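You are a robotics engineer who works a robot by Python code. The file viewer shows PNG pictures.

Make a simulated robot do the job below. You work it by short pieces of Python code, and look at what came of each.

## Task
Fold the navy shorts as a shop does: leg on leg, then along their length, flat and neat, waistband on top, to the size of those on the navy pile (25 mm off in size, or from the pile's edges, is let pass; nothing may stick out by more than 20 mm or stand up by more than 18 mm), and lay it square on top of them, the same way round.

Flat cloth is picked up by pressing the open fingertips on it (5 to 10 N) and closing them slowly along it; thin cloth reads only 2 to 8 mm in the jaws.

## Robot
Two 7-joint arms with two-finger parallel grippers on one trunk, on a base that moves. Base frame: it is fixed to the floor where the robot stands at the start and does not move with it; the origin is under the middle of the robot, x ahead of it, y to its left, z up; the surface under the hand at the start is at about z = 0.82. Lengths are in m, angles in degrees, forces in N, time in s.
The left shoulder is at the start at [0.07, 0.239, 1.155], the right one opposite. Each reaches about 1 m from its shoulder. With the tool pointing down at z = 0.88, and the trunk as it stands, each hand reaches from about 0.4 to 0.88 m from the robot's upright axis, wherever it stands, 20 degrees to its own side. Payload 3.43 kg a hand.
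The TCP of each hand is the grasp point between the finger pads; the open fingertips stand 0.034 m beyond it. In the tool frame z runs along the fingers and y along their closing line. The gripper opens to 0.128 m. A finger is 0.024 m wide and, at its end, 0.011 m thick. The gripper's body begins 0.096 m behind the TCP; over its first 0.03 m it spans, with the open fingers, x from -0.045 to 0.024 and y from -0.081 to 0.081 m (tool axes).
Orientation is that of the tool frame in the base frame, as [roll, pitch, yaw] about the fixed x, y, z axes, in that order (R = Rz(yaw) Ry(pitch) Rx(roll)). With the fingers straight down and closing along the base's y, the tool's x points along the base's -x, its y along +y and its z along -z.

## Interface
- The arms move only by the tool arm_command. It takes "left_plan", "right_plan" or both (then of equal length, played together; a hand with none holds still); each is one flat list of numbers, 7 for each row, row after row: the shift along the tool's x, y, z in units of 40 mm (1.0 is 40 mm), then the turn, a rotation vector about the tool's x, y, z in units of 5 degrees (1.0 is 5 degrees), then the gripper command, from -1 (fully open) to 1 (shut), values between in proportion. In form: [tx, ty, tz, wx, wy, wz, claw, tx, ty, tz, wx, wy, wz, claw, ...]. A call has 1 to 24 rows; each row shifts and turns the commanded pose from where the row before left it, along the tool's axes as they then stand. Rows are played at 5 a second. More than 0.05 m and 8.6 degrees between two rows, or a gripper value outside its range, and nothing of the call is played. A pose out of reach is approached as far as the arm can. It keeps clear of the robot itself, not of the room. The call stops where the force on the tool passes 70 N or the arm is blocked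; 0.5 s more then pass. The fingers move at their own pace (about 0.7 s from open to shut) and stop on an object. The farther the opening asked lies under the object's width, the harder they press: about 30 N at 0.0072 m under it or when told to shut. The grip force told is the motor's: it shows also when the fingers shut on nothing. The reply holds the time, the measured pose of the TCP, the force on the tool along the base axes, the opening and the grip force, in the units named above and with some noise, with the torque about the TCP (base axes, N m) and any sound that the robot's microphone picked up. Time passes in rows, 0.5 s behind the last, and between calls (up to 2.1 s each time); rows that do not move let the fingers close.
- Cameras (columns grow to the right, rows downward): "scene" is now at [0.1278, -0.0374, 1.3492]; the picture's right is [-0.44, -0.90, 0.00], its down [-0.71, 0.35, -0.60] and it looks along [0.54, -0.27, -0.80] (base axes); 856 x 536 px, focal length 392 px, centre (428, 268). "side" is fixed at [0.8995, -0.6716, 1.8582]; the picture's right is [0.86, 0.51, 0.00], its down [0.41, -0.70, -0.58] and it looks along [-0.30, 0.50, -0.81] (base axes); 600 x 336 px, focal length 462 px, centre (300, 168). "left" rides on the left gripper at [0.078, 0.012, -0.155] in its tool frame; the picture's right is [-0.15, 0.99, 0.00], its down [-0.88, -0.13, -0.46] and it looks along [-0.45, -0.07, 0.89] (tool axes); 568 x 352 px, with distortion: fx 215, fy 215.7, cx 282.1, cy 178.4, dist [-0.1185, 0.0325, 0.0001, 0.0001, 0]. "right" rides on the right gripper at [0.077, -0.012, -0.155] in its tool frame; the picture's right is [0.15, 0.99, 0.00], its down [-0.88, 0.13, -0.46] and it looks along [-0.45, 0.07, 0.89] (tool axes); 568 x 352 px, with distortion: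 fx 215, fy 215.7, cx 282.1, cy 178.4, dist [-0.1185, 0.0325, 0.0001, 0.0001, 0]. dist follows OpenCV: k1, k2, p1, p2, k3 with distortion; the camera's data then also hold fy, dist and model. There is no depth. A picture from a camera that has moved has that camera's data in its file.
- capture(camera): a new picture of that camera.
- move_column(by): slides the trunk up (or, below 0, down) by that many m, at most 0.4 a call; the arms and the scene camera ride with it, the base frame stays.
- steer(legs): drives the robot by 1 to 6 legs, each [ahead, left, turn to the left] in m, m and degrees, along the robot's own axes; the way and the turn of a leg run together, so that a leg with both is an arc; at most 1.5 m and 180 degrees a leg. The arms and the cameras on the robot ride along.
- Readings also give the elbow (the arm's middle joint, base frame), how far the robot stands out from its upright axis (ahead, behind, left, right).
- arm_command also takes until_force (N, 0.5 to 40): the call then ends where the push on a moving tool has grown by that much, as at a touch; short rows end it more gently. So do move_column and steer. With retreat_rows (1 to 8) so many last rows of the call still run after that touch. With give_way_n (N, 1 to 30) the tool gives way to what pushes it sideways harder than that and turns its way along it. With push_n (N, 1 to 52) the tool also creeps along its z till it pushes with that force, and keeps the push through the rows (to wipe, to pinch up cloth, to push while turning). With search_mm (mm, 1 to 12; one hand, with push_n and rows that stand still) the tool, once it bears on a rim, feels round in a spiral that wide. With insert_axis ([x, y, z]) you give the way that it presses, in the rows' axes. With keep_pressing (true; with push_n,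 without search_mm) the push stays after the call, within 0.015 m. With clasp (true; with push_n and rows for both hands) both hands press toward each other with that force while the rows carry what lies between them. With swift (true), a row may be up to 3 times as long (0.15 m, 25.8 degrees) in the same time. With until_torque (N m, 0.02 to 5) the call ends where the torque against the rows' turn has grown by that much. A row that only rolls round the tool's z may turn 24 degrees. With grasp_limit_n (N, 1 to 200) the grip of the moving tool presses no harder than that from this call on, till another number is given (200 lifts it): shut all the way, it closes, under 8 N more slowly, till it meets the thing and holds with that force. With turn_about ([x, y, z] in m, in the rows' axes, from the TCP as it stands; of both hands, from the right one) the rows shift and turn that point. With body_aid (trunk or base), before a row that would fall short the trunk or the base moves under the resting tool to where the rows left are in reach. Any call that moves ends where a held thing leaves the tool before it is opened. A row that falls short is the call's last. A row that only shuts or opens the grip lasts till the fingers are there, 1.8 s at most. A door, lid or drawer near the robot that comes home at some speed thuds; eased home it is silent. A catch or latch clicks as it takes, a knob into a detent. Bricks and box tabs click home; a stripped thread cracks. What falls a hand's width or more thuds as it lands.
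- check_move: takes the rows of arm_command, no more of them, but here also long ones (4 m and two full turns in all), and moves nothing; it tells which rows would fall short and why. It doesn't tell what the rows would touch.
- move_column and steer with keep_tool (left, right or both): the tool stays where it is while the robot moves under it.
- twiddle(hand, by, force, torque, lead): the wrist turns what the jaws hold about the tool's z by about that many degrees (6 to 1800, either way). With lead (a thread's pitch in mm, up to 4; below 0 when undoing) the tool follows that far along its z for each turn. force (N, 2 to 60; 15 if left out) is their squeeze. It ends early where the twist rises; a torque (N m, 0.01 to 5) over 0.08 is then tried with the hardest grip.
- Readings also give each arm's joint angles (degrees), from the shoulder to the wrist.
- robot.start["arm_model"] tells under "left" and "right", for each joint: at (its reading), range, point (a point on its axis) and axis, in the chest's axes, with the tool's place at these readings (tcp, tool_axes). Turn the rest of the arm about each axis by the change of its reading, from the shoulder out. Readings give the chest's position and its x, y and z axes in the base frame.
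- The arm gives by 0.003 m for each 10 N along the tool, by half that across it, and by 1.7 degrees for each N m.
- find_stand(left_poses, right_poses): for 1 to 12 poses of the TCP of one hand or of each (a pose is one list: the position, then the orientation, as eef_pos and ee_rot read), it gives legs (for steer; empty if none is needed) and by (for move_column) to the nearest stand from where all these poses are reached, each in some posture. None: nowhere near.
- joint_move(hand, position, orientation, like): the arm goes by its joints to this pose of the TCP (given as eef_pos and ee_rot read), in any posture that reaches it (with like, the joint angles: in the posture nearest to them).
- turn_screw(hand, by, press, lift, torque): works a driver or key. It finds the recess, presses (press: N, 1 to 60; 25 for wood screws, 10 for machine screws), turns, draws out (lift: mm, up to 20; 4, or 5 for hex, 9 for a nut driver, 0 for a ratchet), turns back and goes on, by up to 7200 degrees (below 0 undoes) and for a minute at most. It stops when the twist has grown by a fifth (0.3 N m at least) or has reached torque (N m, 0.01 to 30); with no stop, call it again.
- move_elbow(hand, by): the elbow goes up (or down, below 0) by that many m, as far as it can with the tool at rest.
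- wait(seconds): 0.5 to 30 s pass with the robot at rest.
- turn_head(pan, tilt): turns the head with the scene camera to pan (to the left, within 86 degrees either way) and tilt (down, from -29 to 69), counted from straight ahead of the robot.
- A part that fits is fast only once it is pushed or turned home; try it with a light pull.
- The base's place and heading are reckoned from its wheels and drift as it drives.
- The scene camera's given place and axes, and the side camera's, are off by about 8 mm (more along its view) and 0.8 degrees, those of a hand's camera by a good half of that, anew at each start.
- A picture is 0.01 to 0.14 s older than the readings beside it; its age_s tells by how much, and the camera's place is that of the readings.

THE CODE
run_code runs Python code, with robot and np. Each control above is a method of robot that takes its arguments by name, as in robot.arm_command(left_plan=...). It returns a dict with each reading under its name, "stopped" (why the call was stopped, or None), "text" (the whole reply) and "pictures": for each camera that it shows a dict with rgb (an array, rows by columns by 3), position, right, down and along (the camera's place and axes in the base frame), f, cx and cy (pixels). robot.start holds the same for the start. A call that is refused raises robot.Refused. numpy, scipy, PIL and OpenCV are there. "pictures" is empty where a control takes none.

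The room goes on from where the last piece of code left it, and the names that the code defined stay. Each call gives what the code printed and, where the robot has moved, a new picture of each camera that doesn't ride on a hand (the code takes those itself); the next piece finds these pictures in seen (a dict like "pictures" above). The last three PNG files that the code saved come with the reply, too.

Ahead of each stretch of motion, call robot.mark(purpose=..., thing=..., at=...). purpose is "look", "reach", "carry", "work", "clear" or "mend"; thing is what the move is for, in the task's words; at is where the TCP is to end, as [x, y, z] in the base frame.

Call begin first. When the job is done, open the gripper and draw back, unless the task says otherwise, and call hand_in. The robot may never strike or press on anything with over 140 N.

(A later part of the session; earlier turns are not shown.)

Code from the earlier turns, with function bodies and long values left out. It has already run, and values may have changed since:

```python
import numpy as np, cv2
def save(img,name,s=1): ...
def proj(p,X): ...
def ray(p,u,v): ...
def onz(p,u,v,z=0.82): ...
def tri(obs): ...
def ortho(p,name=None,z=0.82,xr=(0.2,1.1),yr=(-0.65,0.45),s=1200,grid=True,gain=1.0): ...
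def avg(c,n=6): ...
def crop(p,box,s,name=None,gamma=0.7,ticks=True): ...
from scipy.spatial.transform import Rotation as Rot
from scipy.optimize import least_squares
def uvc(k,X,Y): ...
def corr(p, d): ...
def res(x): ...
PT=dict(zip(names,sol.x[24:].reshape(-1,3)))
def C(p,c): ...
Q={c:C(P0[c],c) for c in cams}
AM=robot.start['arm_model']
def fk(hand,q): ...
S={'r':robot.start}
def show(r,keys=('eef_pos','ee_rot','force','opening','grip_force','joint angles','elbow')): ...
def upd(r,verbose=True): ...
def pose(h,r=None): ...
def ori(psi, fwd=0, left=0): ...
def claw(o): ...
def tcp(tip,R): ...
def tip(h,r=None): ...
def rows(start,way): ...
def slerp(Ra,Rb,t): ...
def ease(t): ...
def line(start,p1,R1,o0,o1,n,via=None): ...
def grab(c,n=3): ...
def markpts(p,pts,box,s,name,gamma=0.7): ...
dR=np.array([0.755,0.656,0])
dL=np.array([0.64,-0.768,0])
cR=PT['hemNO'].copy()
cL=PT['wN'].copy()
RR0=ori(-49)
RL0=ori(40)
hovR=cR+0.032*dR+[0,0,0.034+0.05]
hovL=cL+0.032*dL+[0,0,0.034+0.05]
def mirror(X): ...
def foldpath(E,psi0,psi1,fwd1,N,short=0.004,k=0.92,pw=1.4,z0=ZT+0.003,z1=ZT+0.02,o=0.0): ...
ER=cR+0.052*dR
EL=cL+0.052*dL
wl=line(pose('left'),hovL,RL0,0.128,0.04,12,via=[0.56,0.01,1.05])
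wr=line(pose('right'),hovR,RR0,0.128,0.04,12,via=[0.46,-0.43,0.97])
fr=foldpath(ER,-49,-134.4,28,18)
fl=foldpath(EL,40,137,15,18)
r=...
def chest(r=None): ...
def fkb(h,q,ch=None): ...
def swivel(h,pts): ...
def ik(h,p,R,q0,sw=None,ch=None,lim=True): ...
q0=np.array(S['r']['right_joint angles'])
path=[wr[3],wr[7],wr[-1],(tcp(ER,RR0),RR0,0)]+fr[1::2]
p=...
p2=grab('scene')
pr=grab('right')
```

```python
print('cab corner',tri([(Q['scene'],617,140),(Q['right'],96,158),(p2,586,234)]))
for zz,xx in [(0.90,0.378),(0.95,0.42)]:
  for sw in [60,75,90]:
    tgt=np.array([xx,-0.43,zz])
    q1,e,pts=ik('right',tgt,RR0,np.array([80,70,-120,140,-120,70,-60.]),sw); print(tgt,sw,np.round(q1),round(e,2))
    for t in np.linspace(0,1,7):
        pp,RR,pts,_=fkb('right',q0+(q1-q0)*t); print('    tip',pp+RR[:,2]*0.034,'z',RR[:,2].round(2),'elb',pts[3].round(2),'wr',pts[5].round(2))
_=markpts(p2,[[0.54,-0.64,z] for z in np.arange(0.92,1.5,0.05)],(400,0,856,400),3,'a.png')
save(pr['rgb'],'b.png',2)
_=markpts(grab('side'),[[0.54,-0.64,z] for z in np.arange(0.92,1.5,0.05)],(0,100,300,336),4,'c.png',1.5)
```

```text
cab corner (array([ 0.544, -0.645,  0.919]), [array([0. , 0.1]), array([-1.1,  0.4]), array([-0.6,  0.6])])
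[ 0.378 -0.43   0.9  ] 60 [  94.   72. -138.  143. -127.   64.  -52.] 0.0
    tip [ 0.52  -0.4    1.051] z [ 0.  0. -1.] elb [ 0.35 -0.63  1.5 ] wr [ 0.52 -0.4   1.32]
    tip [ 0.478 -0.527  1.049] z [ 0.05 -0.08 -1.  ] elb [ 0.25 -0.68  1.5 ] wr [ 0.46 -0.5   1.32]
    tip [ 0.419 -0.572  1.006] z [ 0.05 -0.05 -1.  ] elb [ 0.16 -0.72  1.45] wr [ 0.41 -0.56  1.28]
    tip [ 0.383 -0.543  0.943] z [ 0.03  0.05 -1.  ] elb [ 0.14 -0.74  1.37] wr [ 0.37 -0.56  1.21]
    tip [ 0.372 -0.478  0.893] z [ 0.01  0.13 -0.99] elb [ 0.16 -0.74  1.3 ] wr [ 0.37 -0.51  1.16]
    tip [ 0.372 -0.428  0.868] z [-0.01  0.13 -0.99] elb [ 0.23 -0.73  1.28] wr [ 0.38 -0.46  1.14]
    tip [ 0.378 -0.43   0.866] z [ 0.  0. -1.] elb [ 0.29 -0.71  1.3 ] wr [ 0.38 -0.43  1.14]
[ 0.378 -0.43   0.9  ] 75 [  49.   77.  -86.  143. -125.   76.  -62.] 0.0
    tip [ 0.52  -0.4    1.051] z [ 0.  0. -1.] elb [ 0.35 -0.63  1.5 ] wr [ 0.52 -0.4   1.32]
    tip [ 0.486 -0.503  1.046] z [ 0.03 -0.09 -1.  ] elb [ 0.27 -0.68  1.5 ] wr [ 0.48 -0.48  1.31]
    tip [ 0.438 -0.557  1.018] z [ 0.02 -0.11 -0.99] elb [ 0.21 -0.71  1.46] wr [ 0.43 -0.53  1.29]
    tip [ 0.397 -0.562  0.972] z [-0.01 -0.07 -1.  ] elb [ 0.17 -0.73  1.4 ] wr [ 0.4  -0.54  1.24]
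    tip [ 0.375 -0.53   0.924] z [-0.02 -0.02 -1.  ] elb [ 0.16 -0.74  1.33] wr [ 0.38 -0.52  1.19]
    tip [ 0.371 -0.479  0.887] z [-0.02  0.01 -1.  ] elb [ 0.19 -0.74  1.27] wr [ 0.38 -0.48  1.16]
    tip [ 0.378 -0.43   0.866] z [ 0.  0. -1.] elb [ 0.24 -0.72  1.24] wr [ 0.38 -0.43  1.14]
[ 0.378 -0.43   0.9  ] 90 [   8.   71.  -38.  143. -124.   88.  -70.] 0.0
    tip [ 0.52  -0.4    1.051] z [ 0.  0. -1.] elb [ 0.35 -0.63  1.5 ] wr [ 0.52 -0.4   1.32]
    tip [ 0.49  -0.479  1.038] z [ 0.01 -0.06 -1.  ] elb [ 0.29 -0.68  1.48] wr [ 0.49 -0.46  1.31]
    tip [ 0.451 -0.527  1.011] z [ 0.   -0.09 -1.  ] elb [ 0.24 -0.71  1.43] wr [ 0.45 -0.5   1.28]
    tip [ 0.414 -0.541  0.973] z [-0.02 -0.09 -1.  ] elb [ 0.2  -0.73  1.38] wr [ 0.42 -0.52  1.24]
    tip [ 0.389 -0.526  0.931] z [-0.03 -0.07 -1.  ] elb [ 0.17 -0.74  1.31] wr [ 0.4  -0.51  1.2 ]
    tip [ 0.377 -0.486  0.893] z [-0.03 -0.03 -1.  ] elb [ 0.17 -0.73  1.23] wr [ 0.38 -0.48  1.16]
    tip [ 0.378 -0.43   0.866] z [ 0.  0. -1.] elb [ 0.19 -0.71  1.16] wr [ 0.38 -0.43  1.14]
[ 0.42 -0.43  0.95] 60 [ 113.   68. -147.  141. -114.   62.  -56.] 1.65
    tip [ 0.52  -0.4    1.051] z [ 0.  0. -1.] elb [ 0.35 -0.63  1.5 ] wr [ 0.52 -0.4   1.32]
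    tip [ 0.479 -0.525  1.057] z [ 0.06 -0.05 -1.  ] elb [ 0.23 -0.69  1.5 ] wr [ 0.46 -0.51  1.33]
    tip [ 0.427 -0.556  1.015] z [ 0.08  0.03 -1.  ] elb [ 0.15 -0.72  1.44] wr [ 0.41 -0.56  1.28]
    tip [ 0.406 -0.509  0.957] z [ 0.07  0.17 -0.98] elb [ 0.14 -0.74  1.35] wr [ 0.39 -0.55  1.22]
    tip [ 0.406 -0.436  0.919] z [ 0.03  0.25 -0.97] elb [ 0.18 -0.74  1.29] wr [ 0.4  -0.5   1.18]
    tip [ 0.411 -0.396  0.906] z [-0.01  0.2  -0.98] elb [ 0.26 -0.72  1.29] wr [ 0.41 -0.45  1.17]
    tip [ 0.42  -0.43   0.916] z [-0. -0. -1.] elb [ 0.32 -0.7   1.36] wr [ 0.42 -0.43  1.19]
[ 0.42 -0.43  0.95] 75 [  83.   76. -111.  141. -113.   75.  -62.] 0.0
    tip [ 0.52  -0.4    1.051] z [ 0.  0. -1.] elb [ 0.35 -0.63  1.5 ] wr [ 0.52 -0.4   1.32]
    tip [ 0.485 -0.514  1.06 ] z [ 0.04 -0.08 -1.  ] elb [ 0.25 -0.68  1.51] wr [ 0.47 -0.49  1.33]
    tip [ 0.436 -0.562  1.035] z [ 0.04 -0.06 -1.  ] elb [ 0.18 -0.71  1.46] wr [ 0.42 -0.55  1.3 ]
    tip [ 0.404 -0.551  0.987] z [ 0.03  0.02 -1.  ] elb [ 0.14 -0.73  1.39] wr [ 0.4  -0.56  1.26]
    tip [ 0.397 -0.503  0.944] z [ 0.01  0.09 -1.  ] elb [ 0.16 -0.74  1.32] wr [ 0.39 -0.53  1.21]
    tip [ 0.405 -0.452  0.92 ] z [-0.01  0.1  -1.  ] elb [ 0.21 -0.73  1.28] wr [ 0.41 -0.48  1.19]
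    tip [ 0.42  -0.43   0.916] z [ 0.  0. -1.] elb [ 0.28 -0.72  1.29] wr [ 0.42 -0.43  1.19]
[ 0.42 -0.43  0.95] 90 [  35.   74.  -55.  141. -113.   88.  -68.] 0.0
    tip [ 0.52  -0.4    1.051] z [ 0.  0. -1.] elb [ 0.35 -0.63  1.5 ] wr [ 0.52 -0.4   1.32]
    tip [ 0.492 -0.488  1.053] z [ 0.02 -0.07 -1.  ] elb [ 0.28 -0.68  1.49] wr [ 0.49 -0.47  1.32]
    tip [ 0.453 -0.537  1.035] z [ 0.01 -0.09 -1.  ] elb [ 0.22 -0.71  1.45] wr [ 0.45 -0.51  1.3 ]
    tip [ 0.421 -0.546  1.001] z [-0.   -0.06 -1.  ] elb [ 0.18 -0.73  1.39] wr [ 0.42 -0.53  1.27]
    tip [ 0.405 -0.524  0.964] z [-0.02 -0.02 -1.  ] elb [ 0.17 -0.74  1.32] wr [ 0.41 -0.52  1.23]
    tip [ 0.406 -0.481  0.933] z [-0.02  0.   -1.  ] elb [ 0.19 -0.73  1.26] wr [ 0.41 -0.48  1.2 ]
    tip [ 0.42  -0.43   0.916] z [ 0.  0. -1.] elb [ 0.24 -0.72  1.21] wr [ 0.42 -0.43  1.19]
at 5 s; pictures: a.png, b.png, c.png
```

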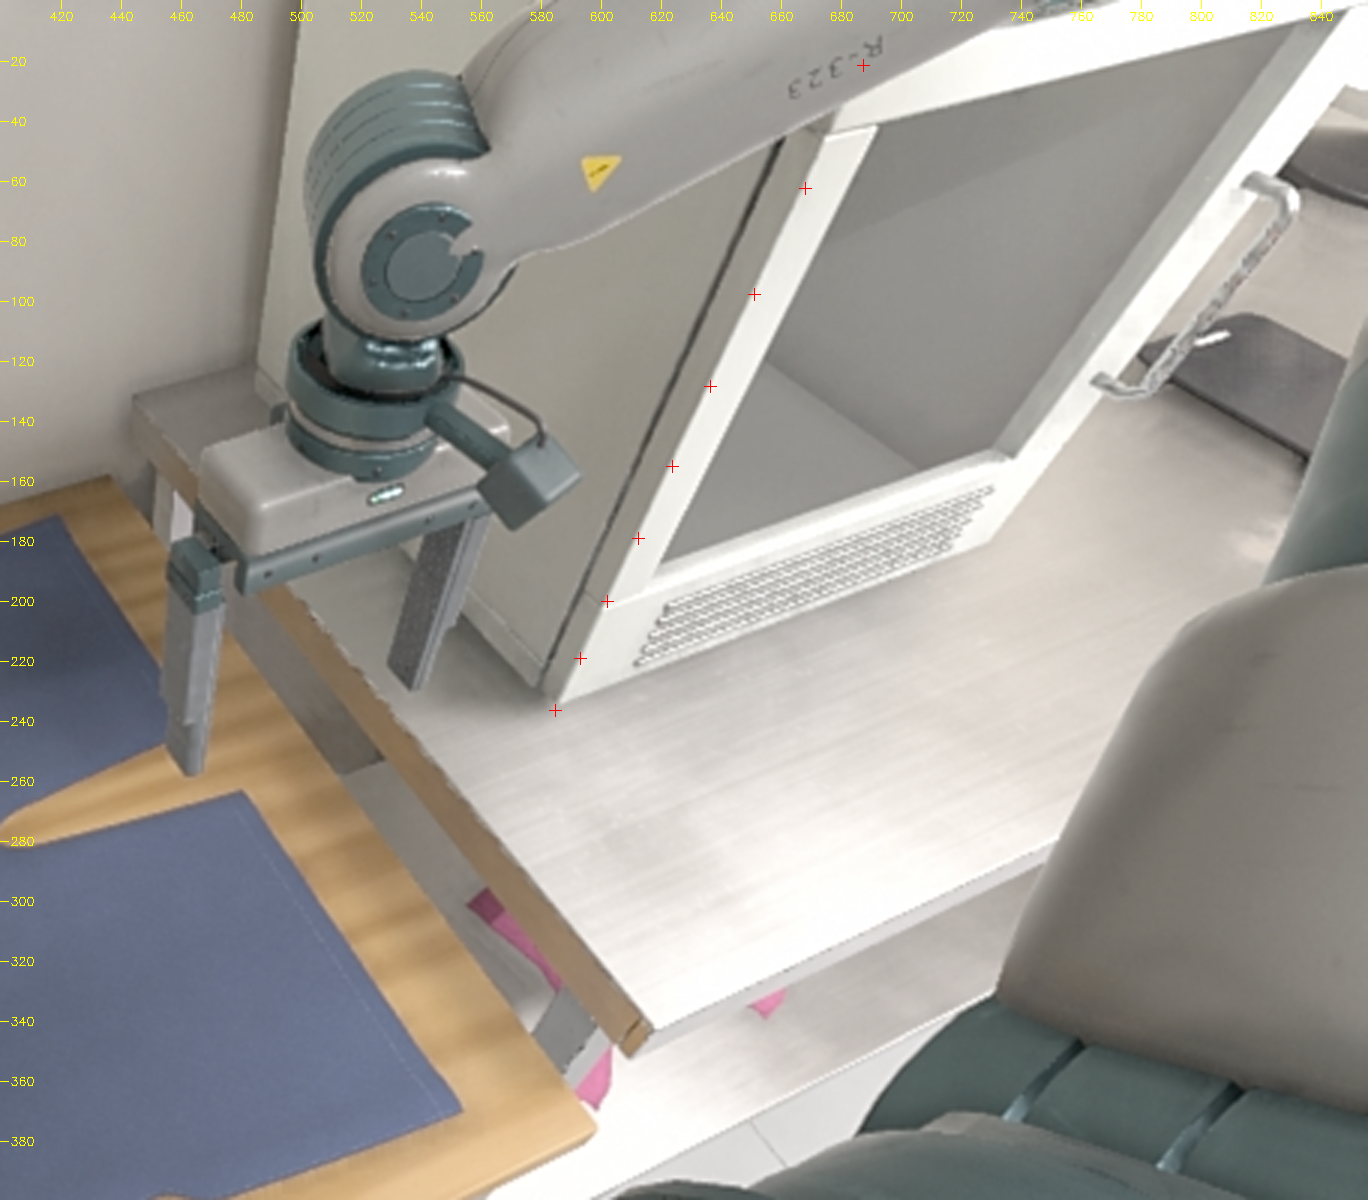

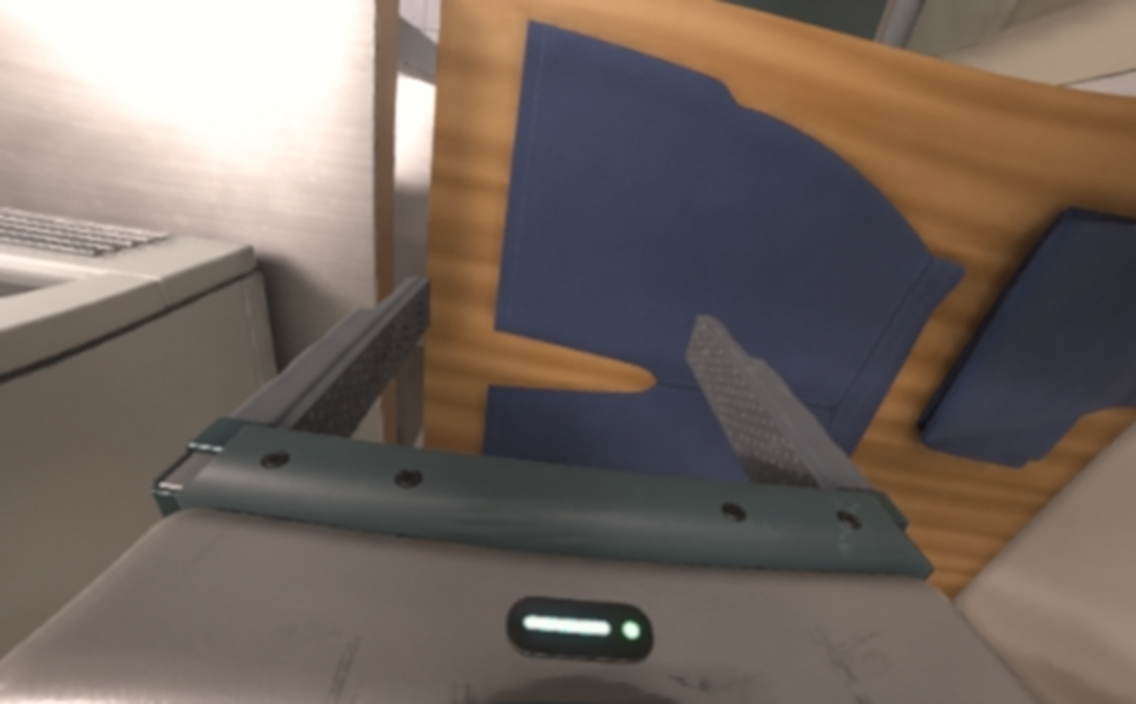

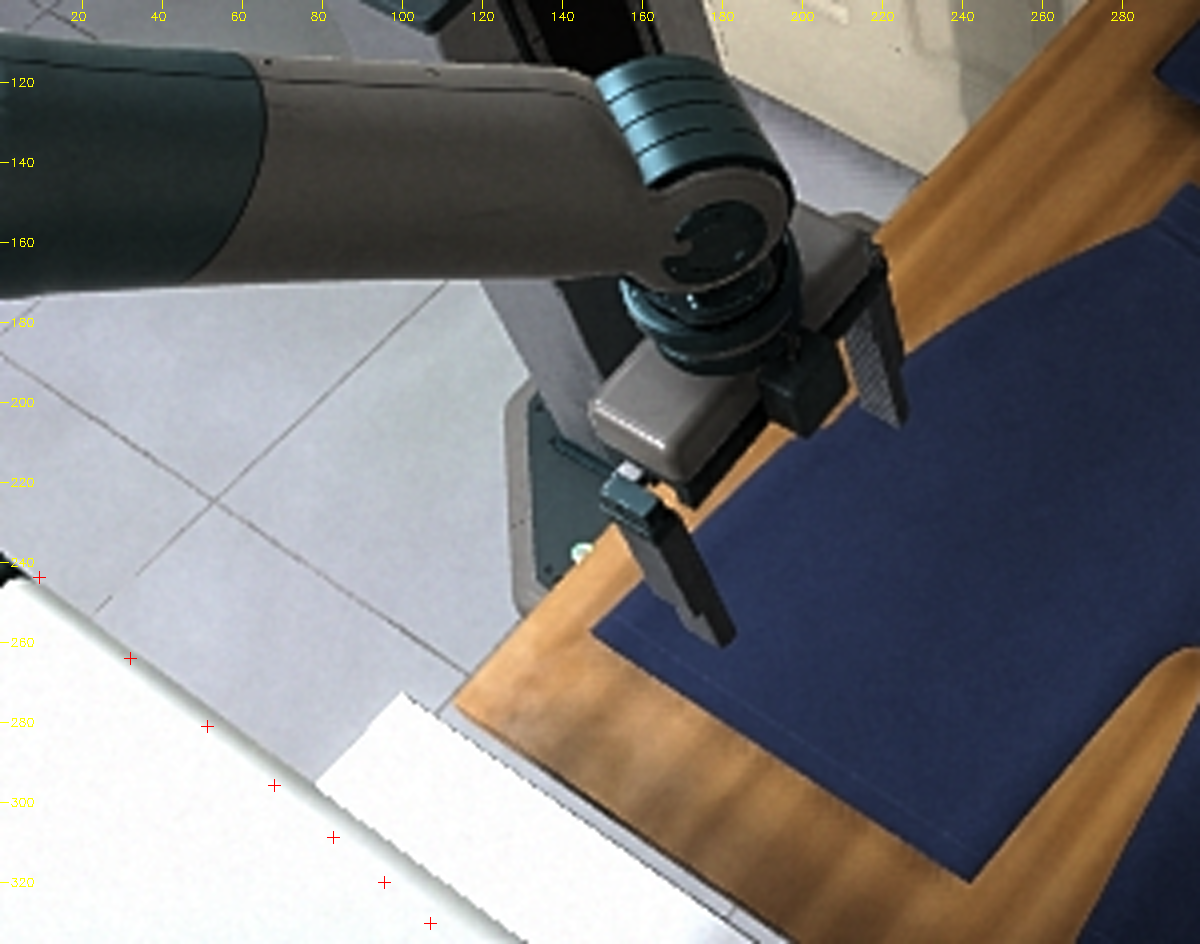

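```python
def boxd(X,lo,hi): return np.linalg.norm(np.maximum(np.maximum(np.array(lo)-X,X-np.array(hi)),0),axis=-1)
def env(X):
    X=np.atleast_2d(X)
    return {'cab':boxd(X,[0.544,-1.2,0.9],[1.1,-0.645,1.44]),'counter':boxd(X,[0.325,-2,0.85],[1.1,-0.545,0.925]),'back':1.04+0.026*X[:,1]-X[:,0],'left':0.408-0.022*X[:,0]-X[:,1]}
def handpts(h,p,R,o=0.04):
    s=1 if h=='left' else -1
    L=[[x,y,z] for x in (-0.045,0.024) for y in (-0.081,0.081) for z in (-0.096,-0.165)]+[[x,y*(o/2+0.011),0.034] for x in(-.012,.012) for y in(-1,1)]
    L+=[[0.078+a,0.012*s+b,-0.165+c] for a in(-.022,.022) for b in(-.022,.022) for c in(-.02,.02)]
    return p+np.array(L)@R.T
def armpts(pts):
    return np.r_[np.linspace(pts[1],pts[3],6),np.linspace(pts[3],pts[5],8)]
def clear(h,q,o=0.04,ch=None):
    p_,R_,pts,_=fkb(h,q,ch); a=env(handpts(h,p_,R_,o)); b=env(armpts(pts))
    return {k:(round(float(a[k].min()),3),round(float(b[k].min()-0.055),3)) for k in a}
for tgt,psi in [([0.45,-0.42,1.0],-35),([0.44,-0.41,0.98],-49),([0.46,-0.39,1.02],-30),([0.43,-0.42,0.97],-49)]:
  for sw in [70,80,90]:
    q1,e,pts=ik('right',np.array(tgt),ori(psi),np.array([80,70,-120,140,-120,70,-60.]),sw)
    cs=[clear('right',q0+(q1-q0)*t,0.128) for t in np.linspace(0,1,25)]
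    print(tgt,sw,np.round(q1),round(e,2),{k:(min(c[k][0] for c in cs),min(c[k][1] for c in cs)) for k in ['cab','counter']})
q=np.array([80,70,-120,140,-120,70,-60.])
for sw in [60,75,90,105]:
    print('sw',sw); q=np.array([80,70,-120,140,-120,70,-60.])
    for p_,R_,o in [(tcp(ER,RR0),RR0,0)]+fr[1::2]:
        q,e,pts=ik('right',p_,R_,q,sw); print('  ',p_.round(2),np.round(q),round(e,1),clear('right',q))
```

```text
3.   79.  -77.] 0.0 {'cab': (0.071, 0.096), 'counter': (0.035, 0.254)}
[0.45, -0.42, 1.0] 90 [  62.   73.  -74.  140. -104.   89.  -80.] 0.0 {'cab': (0.073, 0.101), 'counter': (0.043, 0.261)}
[0.44, -0.41, 0.98] 70 [ 105.   69. -130.  141. -107.   70.  -58.] 0.0 {'cab': (0.075, 0.096), 'counter': (0.027, 0.229)}
[0.44, -0.41, 0.98] 80 [  83.   72. -103.  141. -107.   79.  -61.] 0.0 {'cab': (0.074, 0.099), 'counter': (0.03, 0.241)}
[0.44, -0.41, 0.98] 90 [  56.   72.  -72.  141. -107.   89.  -64.] 0.0 {'cab': (0.078, 0.103), 'counter': (0.034, 0.243)}
[0.46, -0.39, 1.02] 70 [ 113.   64. -131.  140.  -99.   70.  -75.] 0.0 {'cab': (0.073, 0.095), 'counter': (0.045, 0.25)}
[0.46, -0.39, 1.02] 80 [  96.   68. -110.  140. -100.   79.  -77.] 0.0 {'cab': (0.073, 0.097), 'counter': (0.048, 0.263)}
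[0.46, -0.39, 1.02] 90 [  74.   69.  -83.  140. -100.   89.  -79.] 0.0 {'cab': (0.076, 0.1), 'counter': (0.054, 0.27)}
[0.43, -0.42, 0.97] 70 [ 103.   71. -130.  141. -109.   70.  -59.] 0.0 {'cab': (0.074, 0.097), 'counter': (0.021, 0.224)}
[0.43, -0.42, 0.97] 80 [  78.   75. -100.  141. -109.   79.  -62.] 0.0 {'cab': (0.074, 0.1), 'counter': (0.023, 0.236)}
[0.43, -0.42, 0.97] 90 [  48.   74.  -65.  141. -109.   89.  -66.] 0.0 {'cab': (0.078, 0.105), 'counter': (0.027, 0.234)}
sw 60
   [ 0.39 -0.42  0.85] [  80.   67. -129.  136. -131.   62.  -50.] 0.0 {'cab': (0.231, 0.147), 'counter': (0.047, 0.152), 'back': (0.546, 0.581), 'left': (0.735, 0.66)}
   [ 0.42 -0.42  0.91] [ 101.   66. -141.  139. -120.   61.  -45.] 0.0 {'cab': (0.221, 0.13), 'counter': (0.096, 0.204), 'back': (0.518, 0.555), 'left': (0.728, 0.66)}
   [ 0.47 -0.42  0.98] [ 118.   62. -147.  136. -104.   59.  -43.] 0.0 {'cab': (0.199, 0.108), 'counter': (0.104, 0.261), 'back': (0.468, 0.505), 'left': (0.722, 0.66)}
   [ 0.54 -0.42  1.04] [ 127.   56. -146.  127.  -87.   60.  -45.] 0.0 {'cab': (0.176, 0.085), 'counter': (0.134, 0.319), 'back': (0.402, 0.437), 'left': (0.718, 0.66)}
   [ 0.62 -0.42  1.1 ] [ 127.   50. -140.  111.  -74.   64.  -47.] 0.0 {'cab': (0.171, 0.063), 'counter': (0.175, 0.37), 'back': (0.324, 0.354), 'left': (0.717, 0.66)}
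   [ 0.71 -0.43  1.1 ] [ 120.   45. -134.   95.  -72.   65.  -44.] 0.0 {'cab': (0.164, 0.048), 'counter': (0.175, 0.371), 'back': (0.237, 0.273), 'left': (0.716, 0.66)}
   [ 0.79 -0.43  1.05] [ 109.   41. -130.   84.  -79.   56.  -35.] 0.0 {'cab': (0.148, 0.043), 'counter': (0.134, 0.318), 'back': (0.172, 0.228), 'left': (0.714, 0.66)}
   [ 0.86 -0.43  0.99] [  99.   38. -126.   74.  -87.   46.  -24.] 0.0 {'cab': (0.136, 0.048), 'counter': (0.097, 0.25), 'back': (0.128, 0.2), 'left': (0.716, 0.66)}
   [ 0.9  -0.43  0.92] [  89.   34. -123.   62.  -91.   38.  -17.] 0.0 {'cab': (0.128, 0.067), 'counter': (0.084, 0.184), 'back': (0.083, 0.176), 'left': (0.721, 0.66)}
   [ 0.93 -0.43  0.87] [  81.   28. -120.   48.  -86.   33.  -18.] 0.0 {'cab': (0.123, 0.101), 'counter': (0.046, 0.132), 'back': (0.058, 0.157), 'left': (0.726, 0.66)}
sw 75
   [ 0.39 -0.42  0.85] [  47.   72.  -89.  136. -129.   73.  -60.] 0.0 {'cab': (0.231, 0.176), 'counter': (0.047, 0.144), 'back': (0.546, 0.581), 'left': (0.735, 0.66)}
   [ 0.42 -0.42  0.91] [  71.   73. -104.  139. -119.   74.  -53.] 0.0 {'cab': (0.221, 0.153), 'counter': (0.096, 0.2), 'back': (0.518, 0.555), 'left': (0.728, 0.66)}
   [ 0.47 -0.42  0.98] [  96.   70. -118.  136. -105.   73.  -47.] 0.0 {'cab': (0.199, 0.119), 'counter': (0.104, 0.261), 'back': (0.468, 0.505), 'left': (0.722, 0.66)}
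   [ 0.54 -0.42  1.04] [ 110.   64. -121.  127.  -91.   74.  -45.] 0.0 {'cab': (0.176, 0.082), 'counter': (0.134, 0.319), 'back': (0.402, 0.437), 'left': (0.718, 0.66)}
   [ 0.62 -0.42  1.1 ] [ 113.   57. -119.  111.  -82.   77.  -44.] 0.0 {'cab': (0.171, 0.052), 'counter': (0.175, 0.37), 'back': (0.324, 0.354), 'left': (0.717, 0.66)}
   [ 0.71 -0.43  1.1 ] [ 108.   50. -114.   95.  -82.   77.  -41.] 0.0 {'cab': (0.164, 0.033), 'counter': (0.175, 0.371), 'back': (0.237, 0.273), 'left': (0.716, 0.66)}
   [ 0.79 -0.43  1.05] [  99.   46. -110.   84.  -90.   68.  -33.] 0.0 {'cab': (0.148, 0.029), 'counter': (0.134, 0.318), 'back': (0.172, 0.228), 'left': (0.714, 0.66)}
   [ 0.86 -0.43  0.99] [  90.   42. -108.   74.  -98.   56.  -24.] 0.0 {'cab': (0.136, 0.039), 'counter': (0.097, 0.25), 'back': (0.128, 0.2), 'left': (0.716, 0.66)}
   [ 0.9  -0.43  0.92] [  82.   37. -105.   62. -102.   46.  -18.] 0.0 {'cab': (0.128, 0.058), 'counter': (0.084, 0.184), 'back': (0.083, 0.176), 'left': (0.721, 0.66)}
   [ 0.93 -0.43  0.87] [  75.   30. -103.   48.  -99.   40.  -19.] 0.0 {'cab': (0.123, 0.093), 'counter': (0.046, 0.132), 'back': (0.058, 0.157), 'left': (0.726, 0.66)}
sw 90
   [ 0.39 -0.42  0.85] [  14.   67.  -50.  136. -130.   85.  -70.] 0.0 {'cab': (0.231, 0.197), 'counter': (0.047, 0.128), 'back': (0.546, 0.581), 'left': (0.735, 0.66)}
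   [ 0.42 -0.42  0.91] [  32.   71.  -58.  139. -119.   87.  -60.] 0.0 {'cab': (0.221, 0.17), 'counter': (0.096, 0.183), 'back': (0.518, 0.555), 'left': (0.728, 0.66)}
   [ 0.47 -0.42  0.98] [  59.   71.  -74.  136. -106.   88.  -51.] 0.0 {'cab': (0.199, 0.128), 'counter': (0.104, 0.244), 'back': (0.468, 0.505), 'left': (0.722, 0.66)}
   [ 0.54 -0.42  1.04] [ 82.  67. -86. 127. -95.  89. -46.] 0.0 {'cab': (0.176, 0.085), 'counter': (0.134, 0.303), 'back': (0.402, 0.437), 'left': (0.718, 0.66)}
   [ 0.62 -0.42  1.1 ] [ 93.  60. -91. 111. -88.  91. -43.] 0.0 {'cab': (0.171, 0.047), 'counter': (0.175, 0.344), 'back': (0.324, 0.354), 'left': (0.717, 0.66)}
   [ 0.71 -0.43  1.1 ] [ 92.  52. -91.  95. -91.  89. -40.] 0.0 {'cab': (0.164, 0.027), 'counter': (0.175, 0.344), 'back': (0.237, 0.273), 'left': (0.716, 0.66)}
   [ 0.79 -0.43  1.05] [ 86.  47. -89.  84. -99.  79. -34.] 0.0 {'cab': (0.148, 0.026), 'counter': (0.134, 0.308), 'back': (0.172, 0.228), 'left': (0.714, 0.66)}
   [ 0.86 -0.43  0.99] [  79.   43.  -88.   74. -108.   66.  -27.] 0.0 {'cab': (0.136, 0.037), 'counter': (0.097, 0.249), 'back': (0.128, 0.2), 'left': (0.716, 0.66)}
   [ 0.9  -0.43  0.92] [  73.   37.  -87.   62. -112.   55.  -22.] 0.0 {'cab': (0.128, 0.06), 'counter': (0.084, 0.184), 'back': (0.083, 0.176), 'left': (0.721, 0.66)}
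   [ 0.93 -0.43  0.87] [  69.   31.  -86.   48. -111.   47.  -21.] 0.0 {'cab': (0.123, 0.094), 'counter': (0.046, 0.132), 'back': (0.058, 0.157), 'left': (0.726, 0.66)}
sw 105
   [ 0.39 -0.42  0.85] [  -2.   58.  -26.  136. -132.   96.  -80.] 0.0 {'cab': (0.231, 0.212), 'counter': (0.047, 0.105), 'back': (0.546, 0.581), 'left': (0.735, 0.66)}
   [ 0.42 -0.42  0.91] [  11.   62.  -30.  139. -121.  100.  -67.] 0.0 {'cab': (0.221, 0.184), 'counter': (0.096, 0.147), 'back': (0.518, 0.555), 'left': (0.728, 0.66)}
   [ 0.47 -0.42  0.98] [  32.   64.  -40.  136. -109.  102.  -56.] 0.0 {'cab': (0.199, 0.139), 'counter': (0.104, 0.182), 'back': (0.468, 0.505), 'left': (0.722, 0.66)}
   [ 0.54 -0.42  1.04] [ 55.  63. -53. 127. -99. 103. -47.] 0.0 {'cab': (0.176, 0.09), 'counter': (0.134, 0.227), 'back': (0.402, 0.437), 'left': (0.718, 0.66)}
   [ 0.62 -0.42  1.1 ] [ 72.  58. -63. 111. -95. 104. -43.] 0.0 {'cab': (0.171, 0.049), 'counter': (0.175, 0.271), 'back': (0.324, 0.354), 'left': (0.717, 0.66)}
   [ 0.71 -0.43  1.1 ] [ 77.  50. -67.  95. -99. 101. -41.] 0.0 {'cab': (0.164, 0.031), 'counter': (0.175, 0.281), 'back': (0.237, 0.273), 'left': (0.716, 0.66)}
   [ 0.79 -0.43  1.05] [  73.   45.  -68.   84. -109.   89.  -37.] 0.0 {'cab': (0.148, 0.033), 'counter': (0.134, 0.255), 'back': (0.172, 0.228), 'left': (0.714, 0.66)}
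   [ 0.86 -0.43  0.99] [  69.   41.  -68.   74. -118.   75.  -31.] 0.0 {'cab': (0.136, 0.046), 'counter': (0.097, 0.221), 'back': (0.128, 0.2), 'left': (0.716, 0.66)}
   [ 0.9  -0.43  0.92] [  65.   36.  -68.   62. -122.   62.  -26.] 0.0 {'cab': (0.128, 0.07), 'counter': (0.084, 0.181), 'back': (0.083, 0.176), 'left': (0.721, 0.66)}
   [ 0.93 -0.43  0.87] [  63.   30.  -69.   48. -122.   53.  -25.] 0.0 {'cab': (0.123, 0.102), 'counter': (0.046, 0.132), 'back': (0.058, 0.157), 'left': (0.726, 0.66)}
at 5 s; pictures: none, as the robot has not moved
```

```python
ql=np.array(S['r']['left_joint angles'])
print('start swivels',[swivel(h,fkb(h,robot.start[h+'_joint angles'],chest(robot.start))[2]) for h in ['left','right']])
for sw in [45,55,65,82]:
    print('sw',sw); q=ql.copy()
    for p_,R_,o in [wl[3],wl[7],wl[11],(tcp(EL,RL0),RL0,0)]+fl[2::3]:
        q,e,pts=ik('left',p_,R_,q,sw); print('  ',p_.round(2),np.round(q),round(e,1),pts[3].round(3),clear('left',q)['left'])
pL=grab('left'); save(pL['rgb'],'a.png',2)
_=markpts(p2,[[0.3,0.40,0.817],[1.05,0.385,0.817],[1.05,0.385,0.9],[1.05,0.385,1.0],[1.05,0.395,0.9],[1.05,0.395,1.0]],(0,140,300,536),3,'b.png')
```

```text
start swivels [np.float64(83.85325133303138), np.float64(63.85138365651694)]
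sw 45
   [0.67 0.01 1.07] [ 119.   14. -135.  100.  -62.   53. -104.] 0.0 [0.522 0.252 1.499] (0.29, 0.089)
   [0.55 0.01 0.98] [ 113.   13. -137.  119.  -86.   44.  -57.] 0.0 [0.541 0.242 1.46 ] (0.297, 0.099)
   [0.51 0.   0.9 ] [ 104.    9. -140.  121. -105.   42.  -28.] 0.0 [0.563 0.215 1.393] (0.306, 0.126)
   [ 0.52 -0.01  0.85] [  98.    6. -142.  114. -107.   40.  -28.] 0.0 [0.571 0.193 1.349] (0.321, 0.148)
   [ 0.55 -0.02  0.91] [ 104.    8. -139.  114.  -95.   42.  -25.] 0.0 [0.563 0.207 1.397] (0.328, 0.134)
   [ 0.6  -0.02  0.96] [ 110.   10. -137.  107.  -80.   44.  -25.] 0.0 [0.552 0.219 1.436] (0.343, 0.122)
   [ 0.68 -0.02  1.01] [ 111.    9. -135.   94.  -67.   50.  -24.] 0.0 [0.549 0.215 1.448] (0.367, 0.126)
   [ 0.75 -0.02  0.97] [ 105.    7. -136.   82.  -70.   48.   -9.] 0.0 [0.563 0.196 1.404] (0.345, 0.144)
   [ 0.8  -0.02  0.92] [  98.    4. -137.   72.  -78.   44.    9.] 0.0 [0.571 0.178 1.352] (0.331, 0.163)
   [ 0.83 -0.02  0.87] [  92.    2. -138.   62.  -79.   41.   18.] 0.0 [0.572 0.16  1.302] (0.324, 0.181)
sw 55
   [0.67 0.01 1.07] [ 114.   19. -126.  100.  -70.   61. -100.] 0.0 [0.53  0.281 1.464] (0.29, 0.061)
   [0.55 0.01 0.98] [ 108.   18. -129.  119.  -90.   53.  -57.] 0.0 [0.545 0.277 1.42 ] (0.297, 0.064)
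   [0.51 0.   0.9 ] [  99.   15. -133.  121. -106.   51.  -31.] 0.0 [0.562 0.253 1.355] (0.306, 0.087)
   [ 0.52 -0.01  0.85] [  93.   12. -134.  114. -108.   49.  -32.] 0.0 [0.568 0.231 1.315] (0.321, 0.11)
   [ 0.55 -0.02  0.91] [  99.   13. -131.  114.  -98.   51.  -27.] 0.0 [0.564 0.243 1.361] (0.328, 0.098)
   [ 0.6  -0.02  0.96] [ 104.   15. -128.  107.  -86.   53.  -24.] 0.0 [0.556 0.251 1.399] (0.343, 0.09)
   [ 0.68 -0.02  1.01] [ 106.   14. -126.   94.  -74.   58.  -20.] 0.0 [0.554 0.243 1.414] (0.367, 0.098)
   [ 0.75 -0.02  0.97] [ 101.   11. -127.   82.  -79.   55.   -7.] 0.0 [0.565 0.221 1.375] (0.345, 0.119)
   [ 0.8  -0.02  0.92] [  94.    8. -128.   72.  -86.   50.   10.] 0.0 [0.571 0.201 1.327] (0.331, 0.14)
   [ 0.83 -0.02  0.87] [  88.    5. -129.   62.  -87.   47.   19.] 0.0 [0.571 0.18  1.281] (0.324, 0.161)
sw 65
   [0.67 0.01 1.07] [ 107.   22. -116.  100.  -76.   69.  -97.] 0.0 [0.536 0.303 1.424] (0.29, 0.038)
   [0.55 0.01 0.98] [ 101.   22. -120.  119.  -93.   63.  -57.] 0.0 [0.546 0.305 1.376] (0.297, 0.036)
   [0.51 0.   0.9 ] [  92.   19. -125.  121. -107.   60.  -34.] 0.0 [0.556 0.285 1.313] (0.306, 0.055)
   [ 0.52 -0.01  0.85] [  87.   16. -126.  114. -110.   58.  -36.] 0.0 [0.56  0.263 1.276] (0.321, 0.078)
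   [ 0.55 -0.02  0.91] [  93.   18. -123.  114. -101.   60.  -29.] 0.0 [0.56  0.273 1.319] (0.328, 0.068)
   [ 0.6  -0.02  0.96] [  98.   19. -120.  107.  -90.   62.  -23.] 0.0 [0.556 0.278 1.358] (0.343, 0.063)
   [ 0.68 -0.02  1.01] [ 101.   17. -117.   94.  -81.   65.  -18.] 0.0 [0.557 0.266 1.377] (0.367, 0.075)
   [ 0.75 -0.02  0.97] [  96.   14. -118.   82.  -86.   62.   -6.] 0.0 [0.566 0.242 1.342] (0.345, 0.099)
   [ 0.8  -0.02  0.92] [  90.   11. -119.   72.  -94.   57.   10.] 0.0 [0.569 0.219 1.298] (0.331, 0.121)
   [ 0.83 -0.02  0.87] [  84.    7. -119.   62.  -95.   53.   19.] 0.0 [0.568 0.196 1.257] (0.324, 0.145)
sw 82
   [0.67 0.01 1.07] [ 96.  26. -99. 100. -86.  83. -95.] 0.0 [0.542 0.325 1.348] (0.29, 0.017)
   [0.55 0.01 0.98] [  88.   27. -103.  119.  -99.   78.  -59.] 0.0 [0.538 0.336 1.292] (0.297, 0.005)
   [0.51 0.   0.9 ] [  80.   25. -109.  121. -111.   75.  -40.] 0.0 [0.535 0.324 1.233] (0.306, 0.018)
   [ 0.52 -0.01  0.85] [  76.   22. -111.  114. -114.   72.  -42.] 0.0 [0.535 0.303 1.202] (0.321, 0.038)
   [ 0.55 -0.02  0.91] [  81.   23. -107.  114. -107.   75.  -33.] 0.0 [0.543 0.308 1.241] (0.328, 0.033)
   [ 0.6  -0.02  0.96] [  86.   23. -103.  107.  -98.   77.  -24.] 0.0 [0.549 0.306 1.28 ] (0.343, 0.035)
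   [ 0.68 -0.02  1.01] [  90.   21. -101.   94.  -92.   79.  -18.] 0.0 [0.555 0.289 1.306] (0.367, 0.052)
   [ 0.75 -0.02  0.97] [  86.   17. -101.   82.  -98.   75.   -6.] 0.0 [0.561 0.263 1.28 ] (0.345, 0.078)
   [ 0.8  -0.02  0.92] [  81.   14. -102.   72. -106.   68.    8.] 0.0 [0.561 0.239 1.245] (0.331, 0.102)
   [ 0.83 -0.02  0.87] [  77.   10. -103.   62. -108.   62.   17.] 0.0 [0.558 0.214 1.212] (0.324, 0.127)
at 5 s; pictures: a.png, b.png
```

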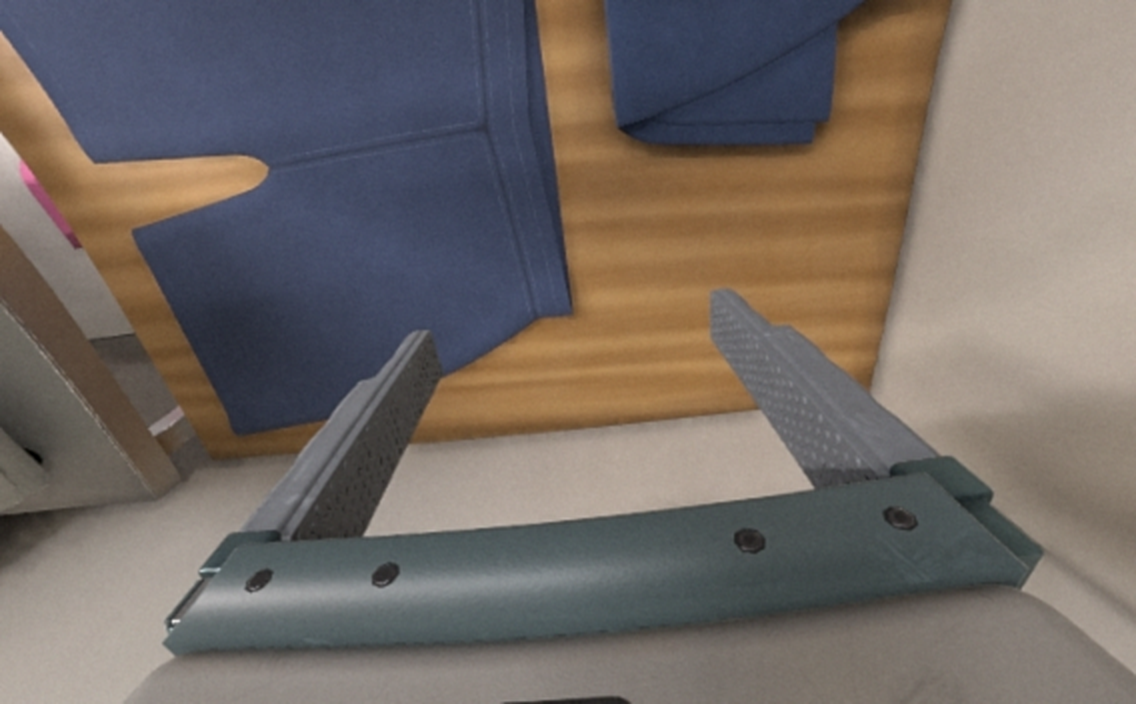

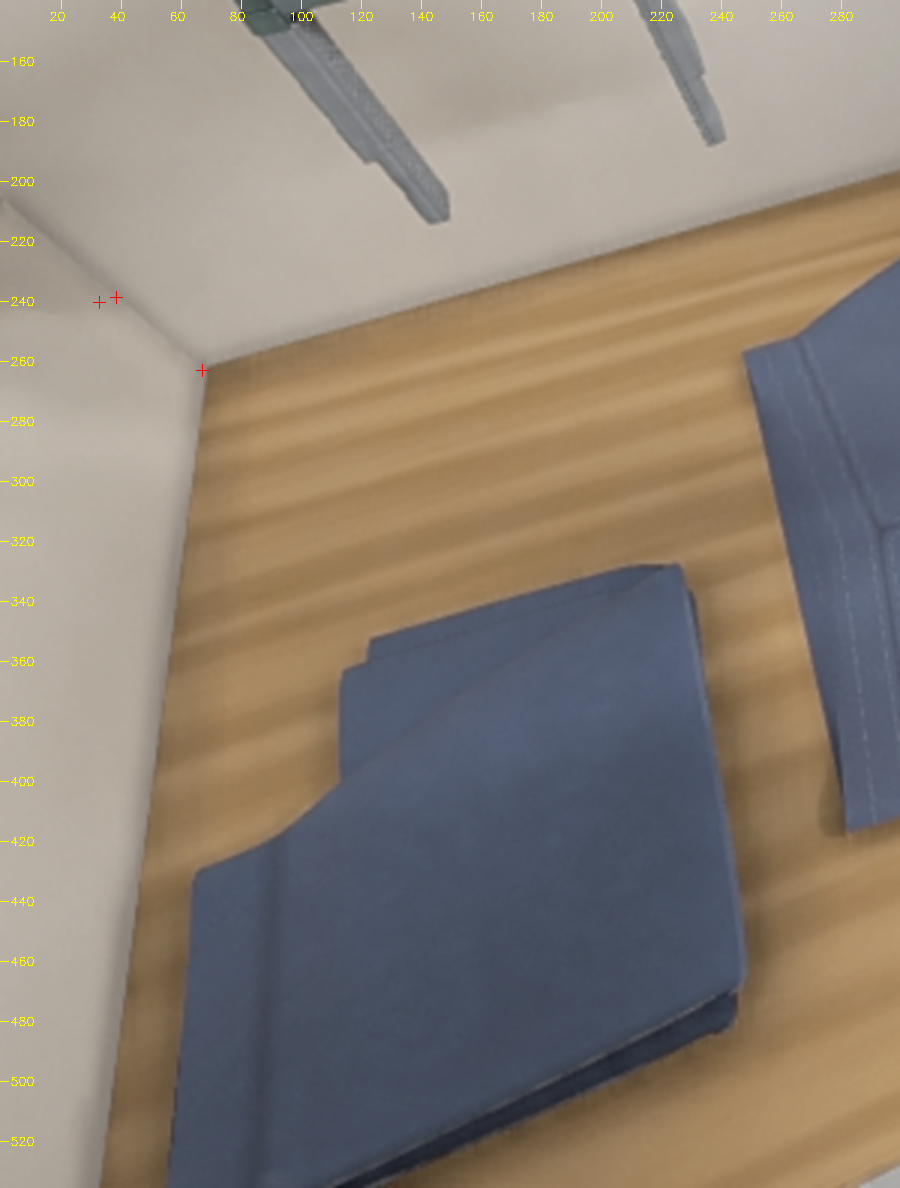

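```python
def eul(R): return [float(x) for x in R.as_euler('xyz',degrees=True)]
tl=np.array([0.53,-0.005,0.99]); RtL=ori(30)
q1,e,pts=ik('left',tl,RtL,ql,52)
cs=[clear('left',ql+(q1-ql)*t,0.128)['left'] for t in np.linspace(0,1,11)]; print(q1.round(),e,cs)
tr=np.array([0.46,-0.40,1.01]); RtR=ori(-30)
q2,e,pts=ik('right',tr,RtR,np.array([80,70,-120,140,-120,70,-60.]),82); print(q2.round(),e)
if min(c[1] for c in cs)>0.045:
    robot.mark(purpose='reach',thing='navy shorts, near waistband corner',at=[float(x) for x in tl])
    r=upd(robot.joint_move(hand='left',position=[float(x) for x in tl],orientation=eul(RtL),like=[float(x) for x in q1]))
    robot.mark(purpose='reach',thing='navy shorts, near hem corner',at=[float(x) for x in tr])
    r=upd(robot.joint_move(hand='right',position=[float(x) for x in tr],orientation=eul(RtR),like=[float(x) for x in q2]))
    wl=line(pose('left'),hovL,RL0,0.128,0.04,6); wr=line(pose('right'),hovR,RR0,0.128,0.04,6,via=[0.42,-0.425,0.93])
    print(robot.check_move(left_plan=rows(pose('left'),wl+[(tcp(EL,RL0),RL0,0)]+fl[1:]),right_plan=rows(pose('right'),wr+[(tcp(ER,RR0),RR0,0)]+fr[1:]))['text'])
```

```text
[ 110.   15. -131.  122.  -91.   50.  -50.] 0.00023671386408389373 [(0.289, 0.07), (0.304, 0.072), (0.316, 0.074), (0.326, 0.076), (0.333, 0.077), (0.337, 0.079), (0.337, 0.08), (0.335, 0.082), (0.329, 0.083), (0.32, 0.084), (0.309, 0.085)]
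[  89.   70. -103.  140. -101.   81.  -79.] 8.788593380177007e-05
t 8.7 stopped: None
  left {'eef_pos': [0.5298, -0.0047, 0.9899], 'ee_rot': [-179.9, -0.1, -150.3], 'force': [0.2, -0.1, 0.5], 'opening': 0.128, 'grip_force': 0.0, 'joint angles': [108.9, 16.7, -128.4, 123.2, -91.8, 52.9, -49.3], 'elbow': [0.544, 0.267, 1.431]}
  right {'eef_pos': [0.523, -0.401, 1.0829], 'ee_rot': [179.8, -0.1, 179.9], 'force': [0.5, -0.9, 0.0], 'opening': 0.128, 'grip_force': 0.1, 'joint angles': [-42.5, 129.2, 27.9, 130.7, -80.6, 56.2, -118.6], 'elbow': [0.354, -0.633, 1.503]}
  base [0.0693, -0.0668, -0.0] chest [0.0769, -0.0724, 1.3142] out [0.54, 0.3, 0.42, 0.65]
t 16.1 stopped: None
  left {'eef_pos': [0.5299, -0.0052, 0.9902], 'ee_rot': [-179.9, -0.1, -150.2], 'force': [0.5, 0.2, 0.2], 'opening': 0.128, 'grip_force': 0.0, 'joint angles': [108.8, 16.6, -128.6, 123.1, -91.9, 52.7, -49.3], 'elbow': [0.544, 0.266, 1.432]}
  right {'eef_pos': [0.4601, -0.4, 1.0101], 'ee_rot': [179.9, -0.1, 149.8], 'force': [0.2, 0.1, 0.3], 'opening': 0.128, 'grip_force': 0.0, 'joint angles': [85.5, 70.2, -99.1, 140.2, -101.4, 82.6, -79.0], 'elbow': [0.316, -0.703, 1.297]}
  base [0.0693, -0.0668, -0.0] chest [0.0766, -0.0727, 1.3157] out [0.54, 0.3, 0.42, 0.7]
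every row is in reach
at 16 s; pictures: scene, side
```

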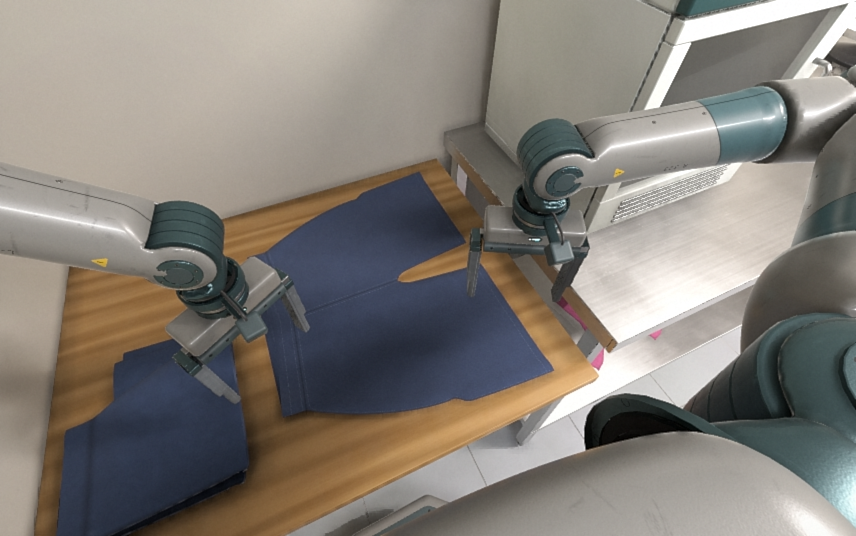

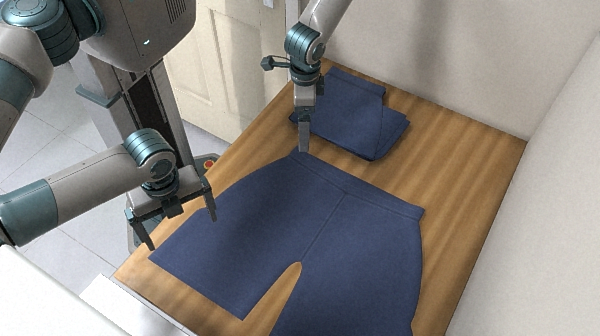

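```python
pl=grab('left'); pr=grab('right')
markpts(pl,[PT['wN'],PT['bN'],PT['seamX'],cL+0.012*dL,EL],(100,0,460,280),4,'a.png')
markpts(pr,[PT['hemNO'],PT['notchN'],PT['Tnr'],cR+0.012*dR,ER],(100,0,460,280),4,'b.png')
```

```text
at 16 s; pictures: a.png, b.png
```

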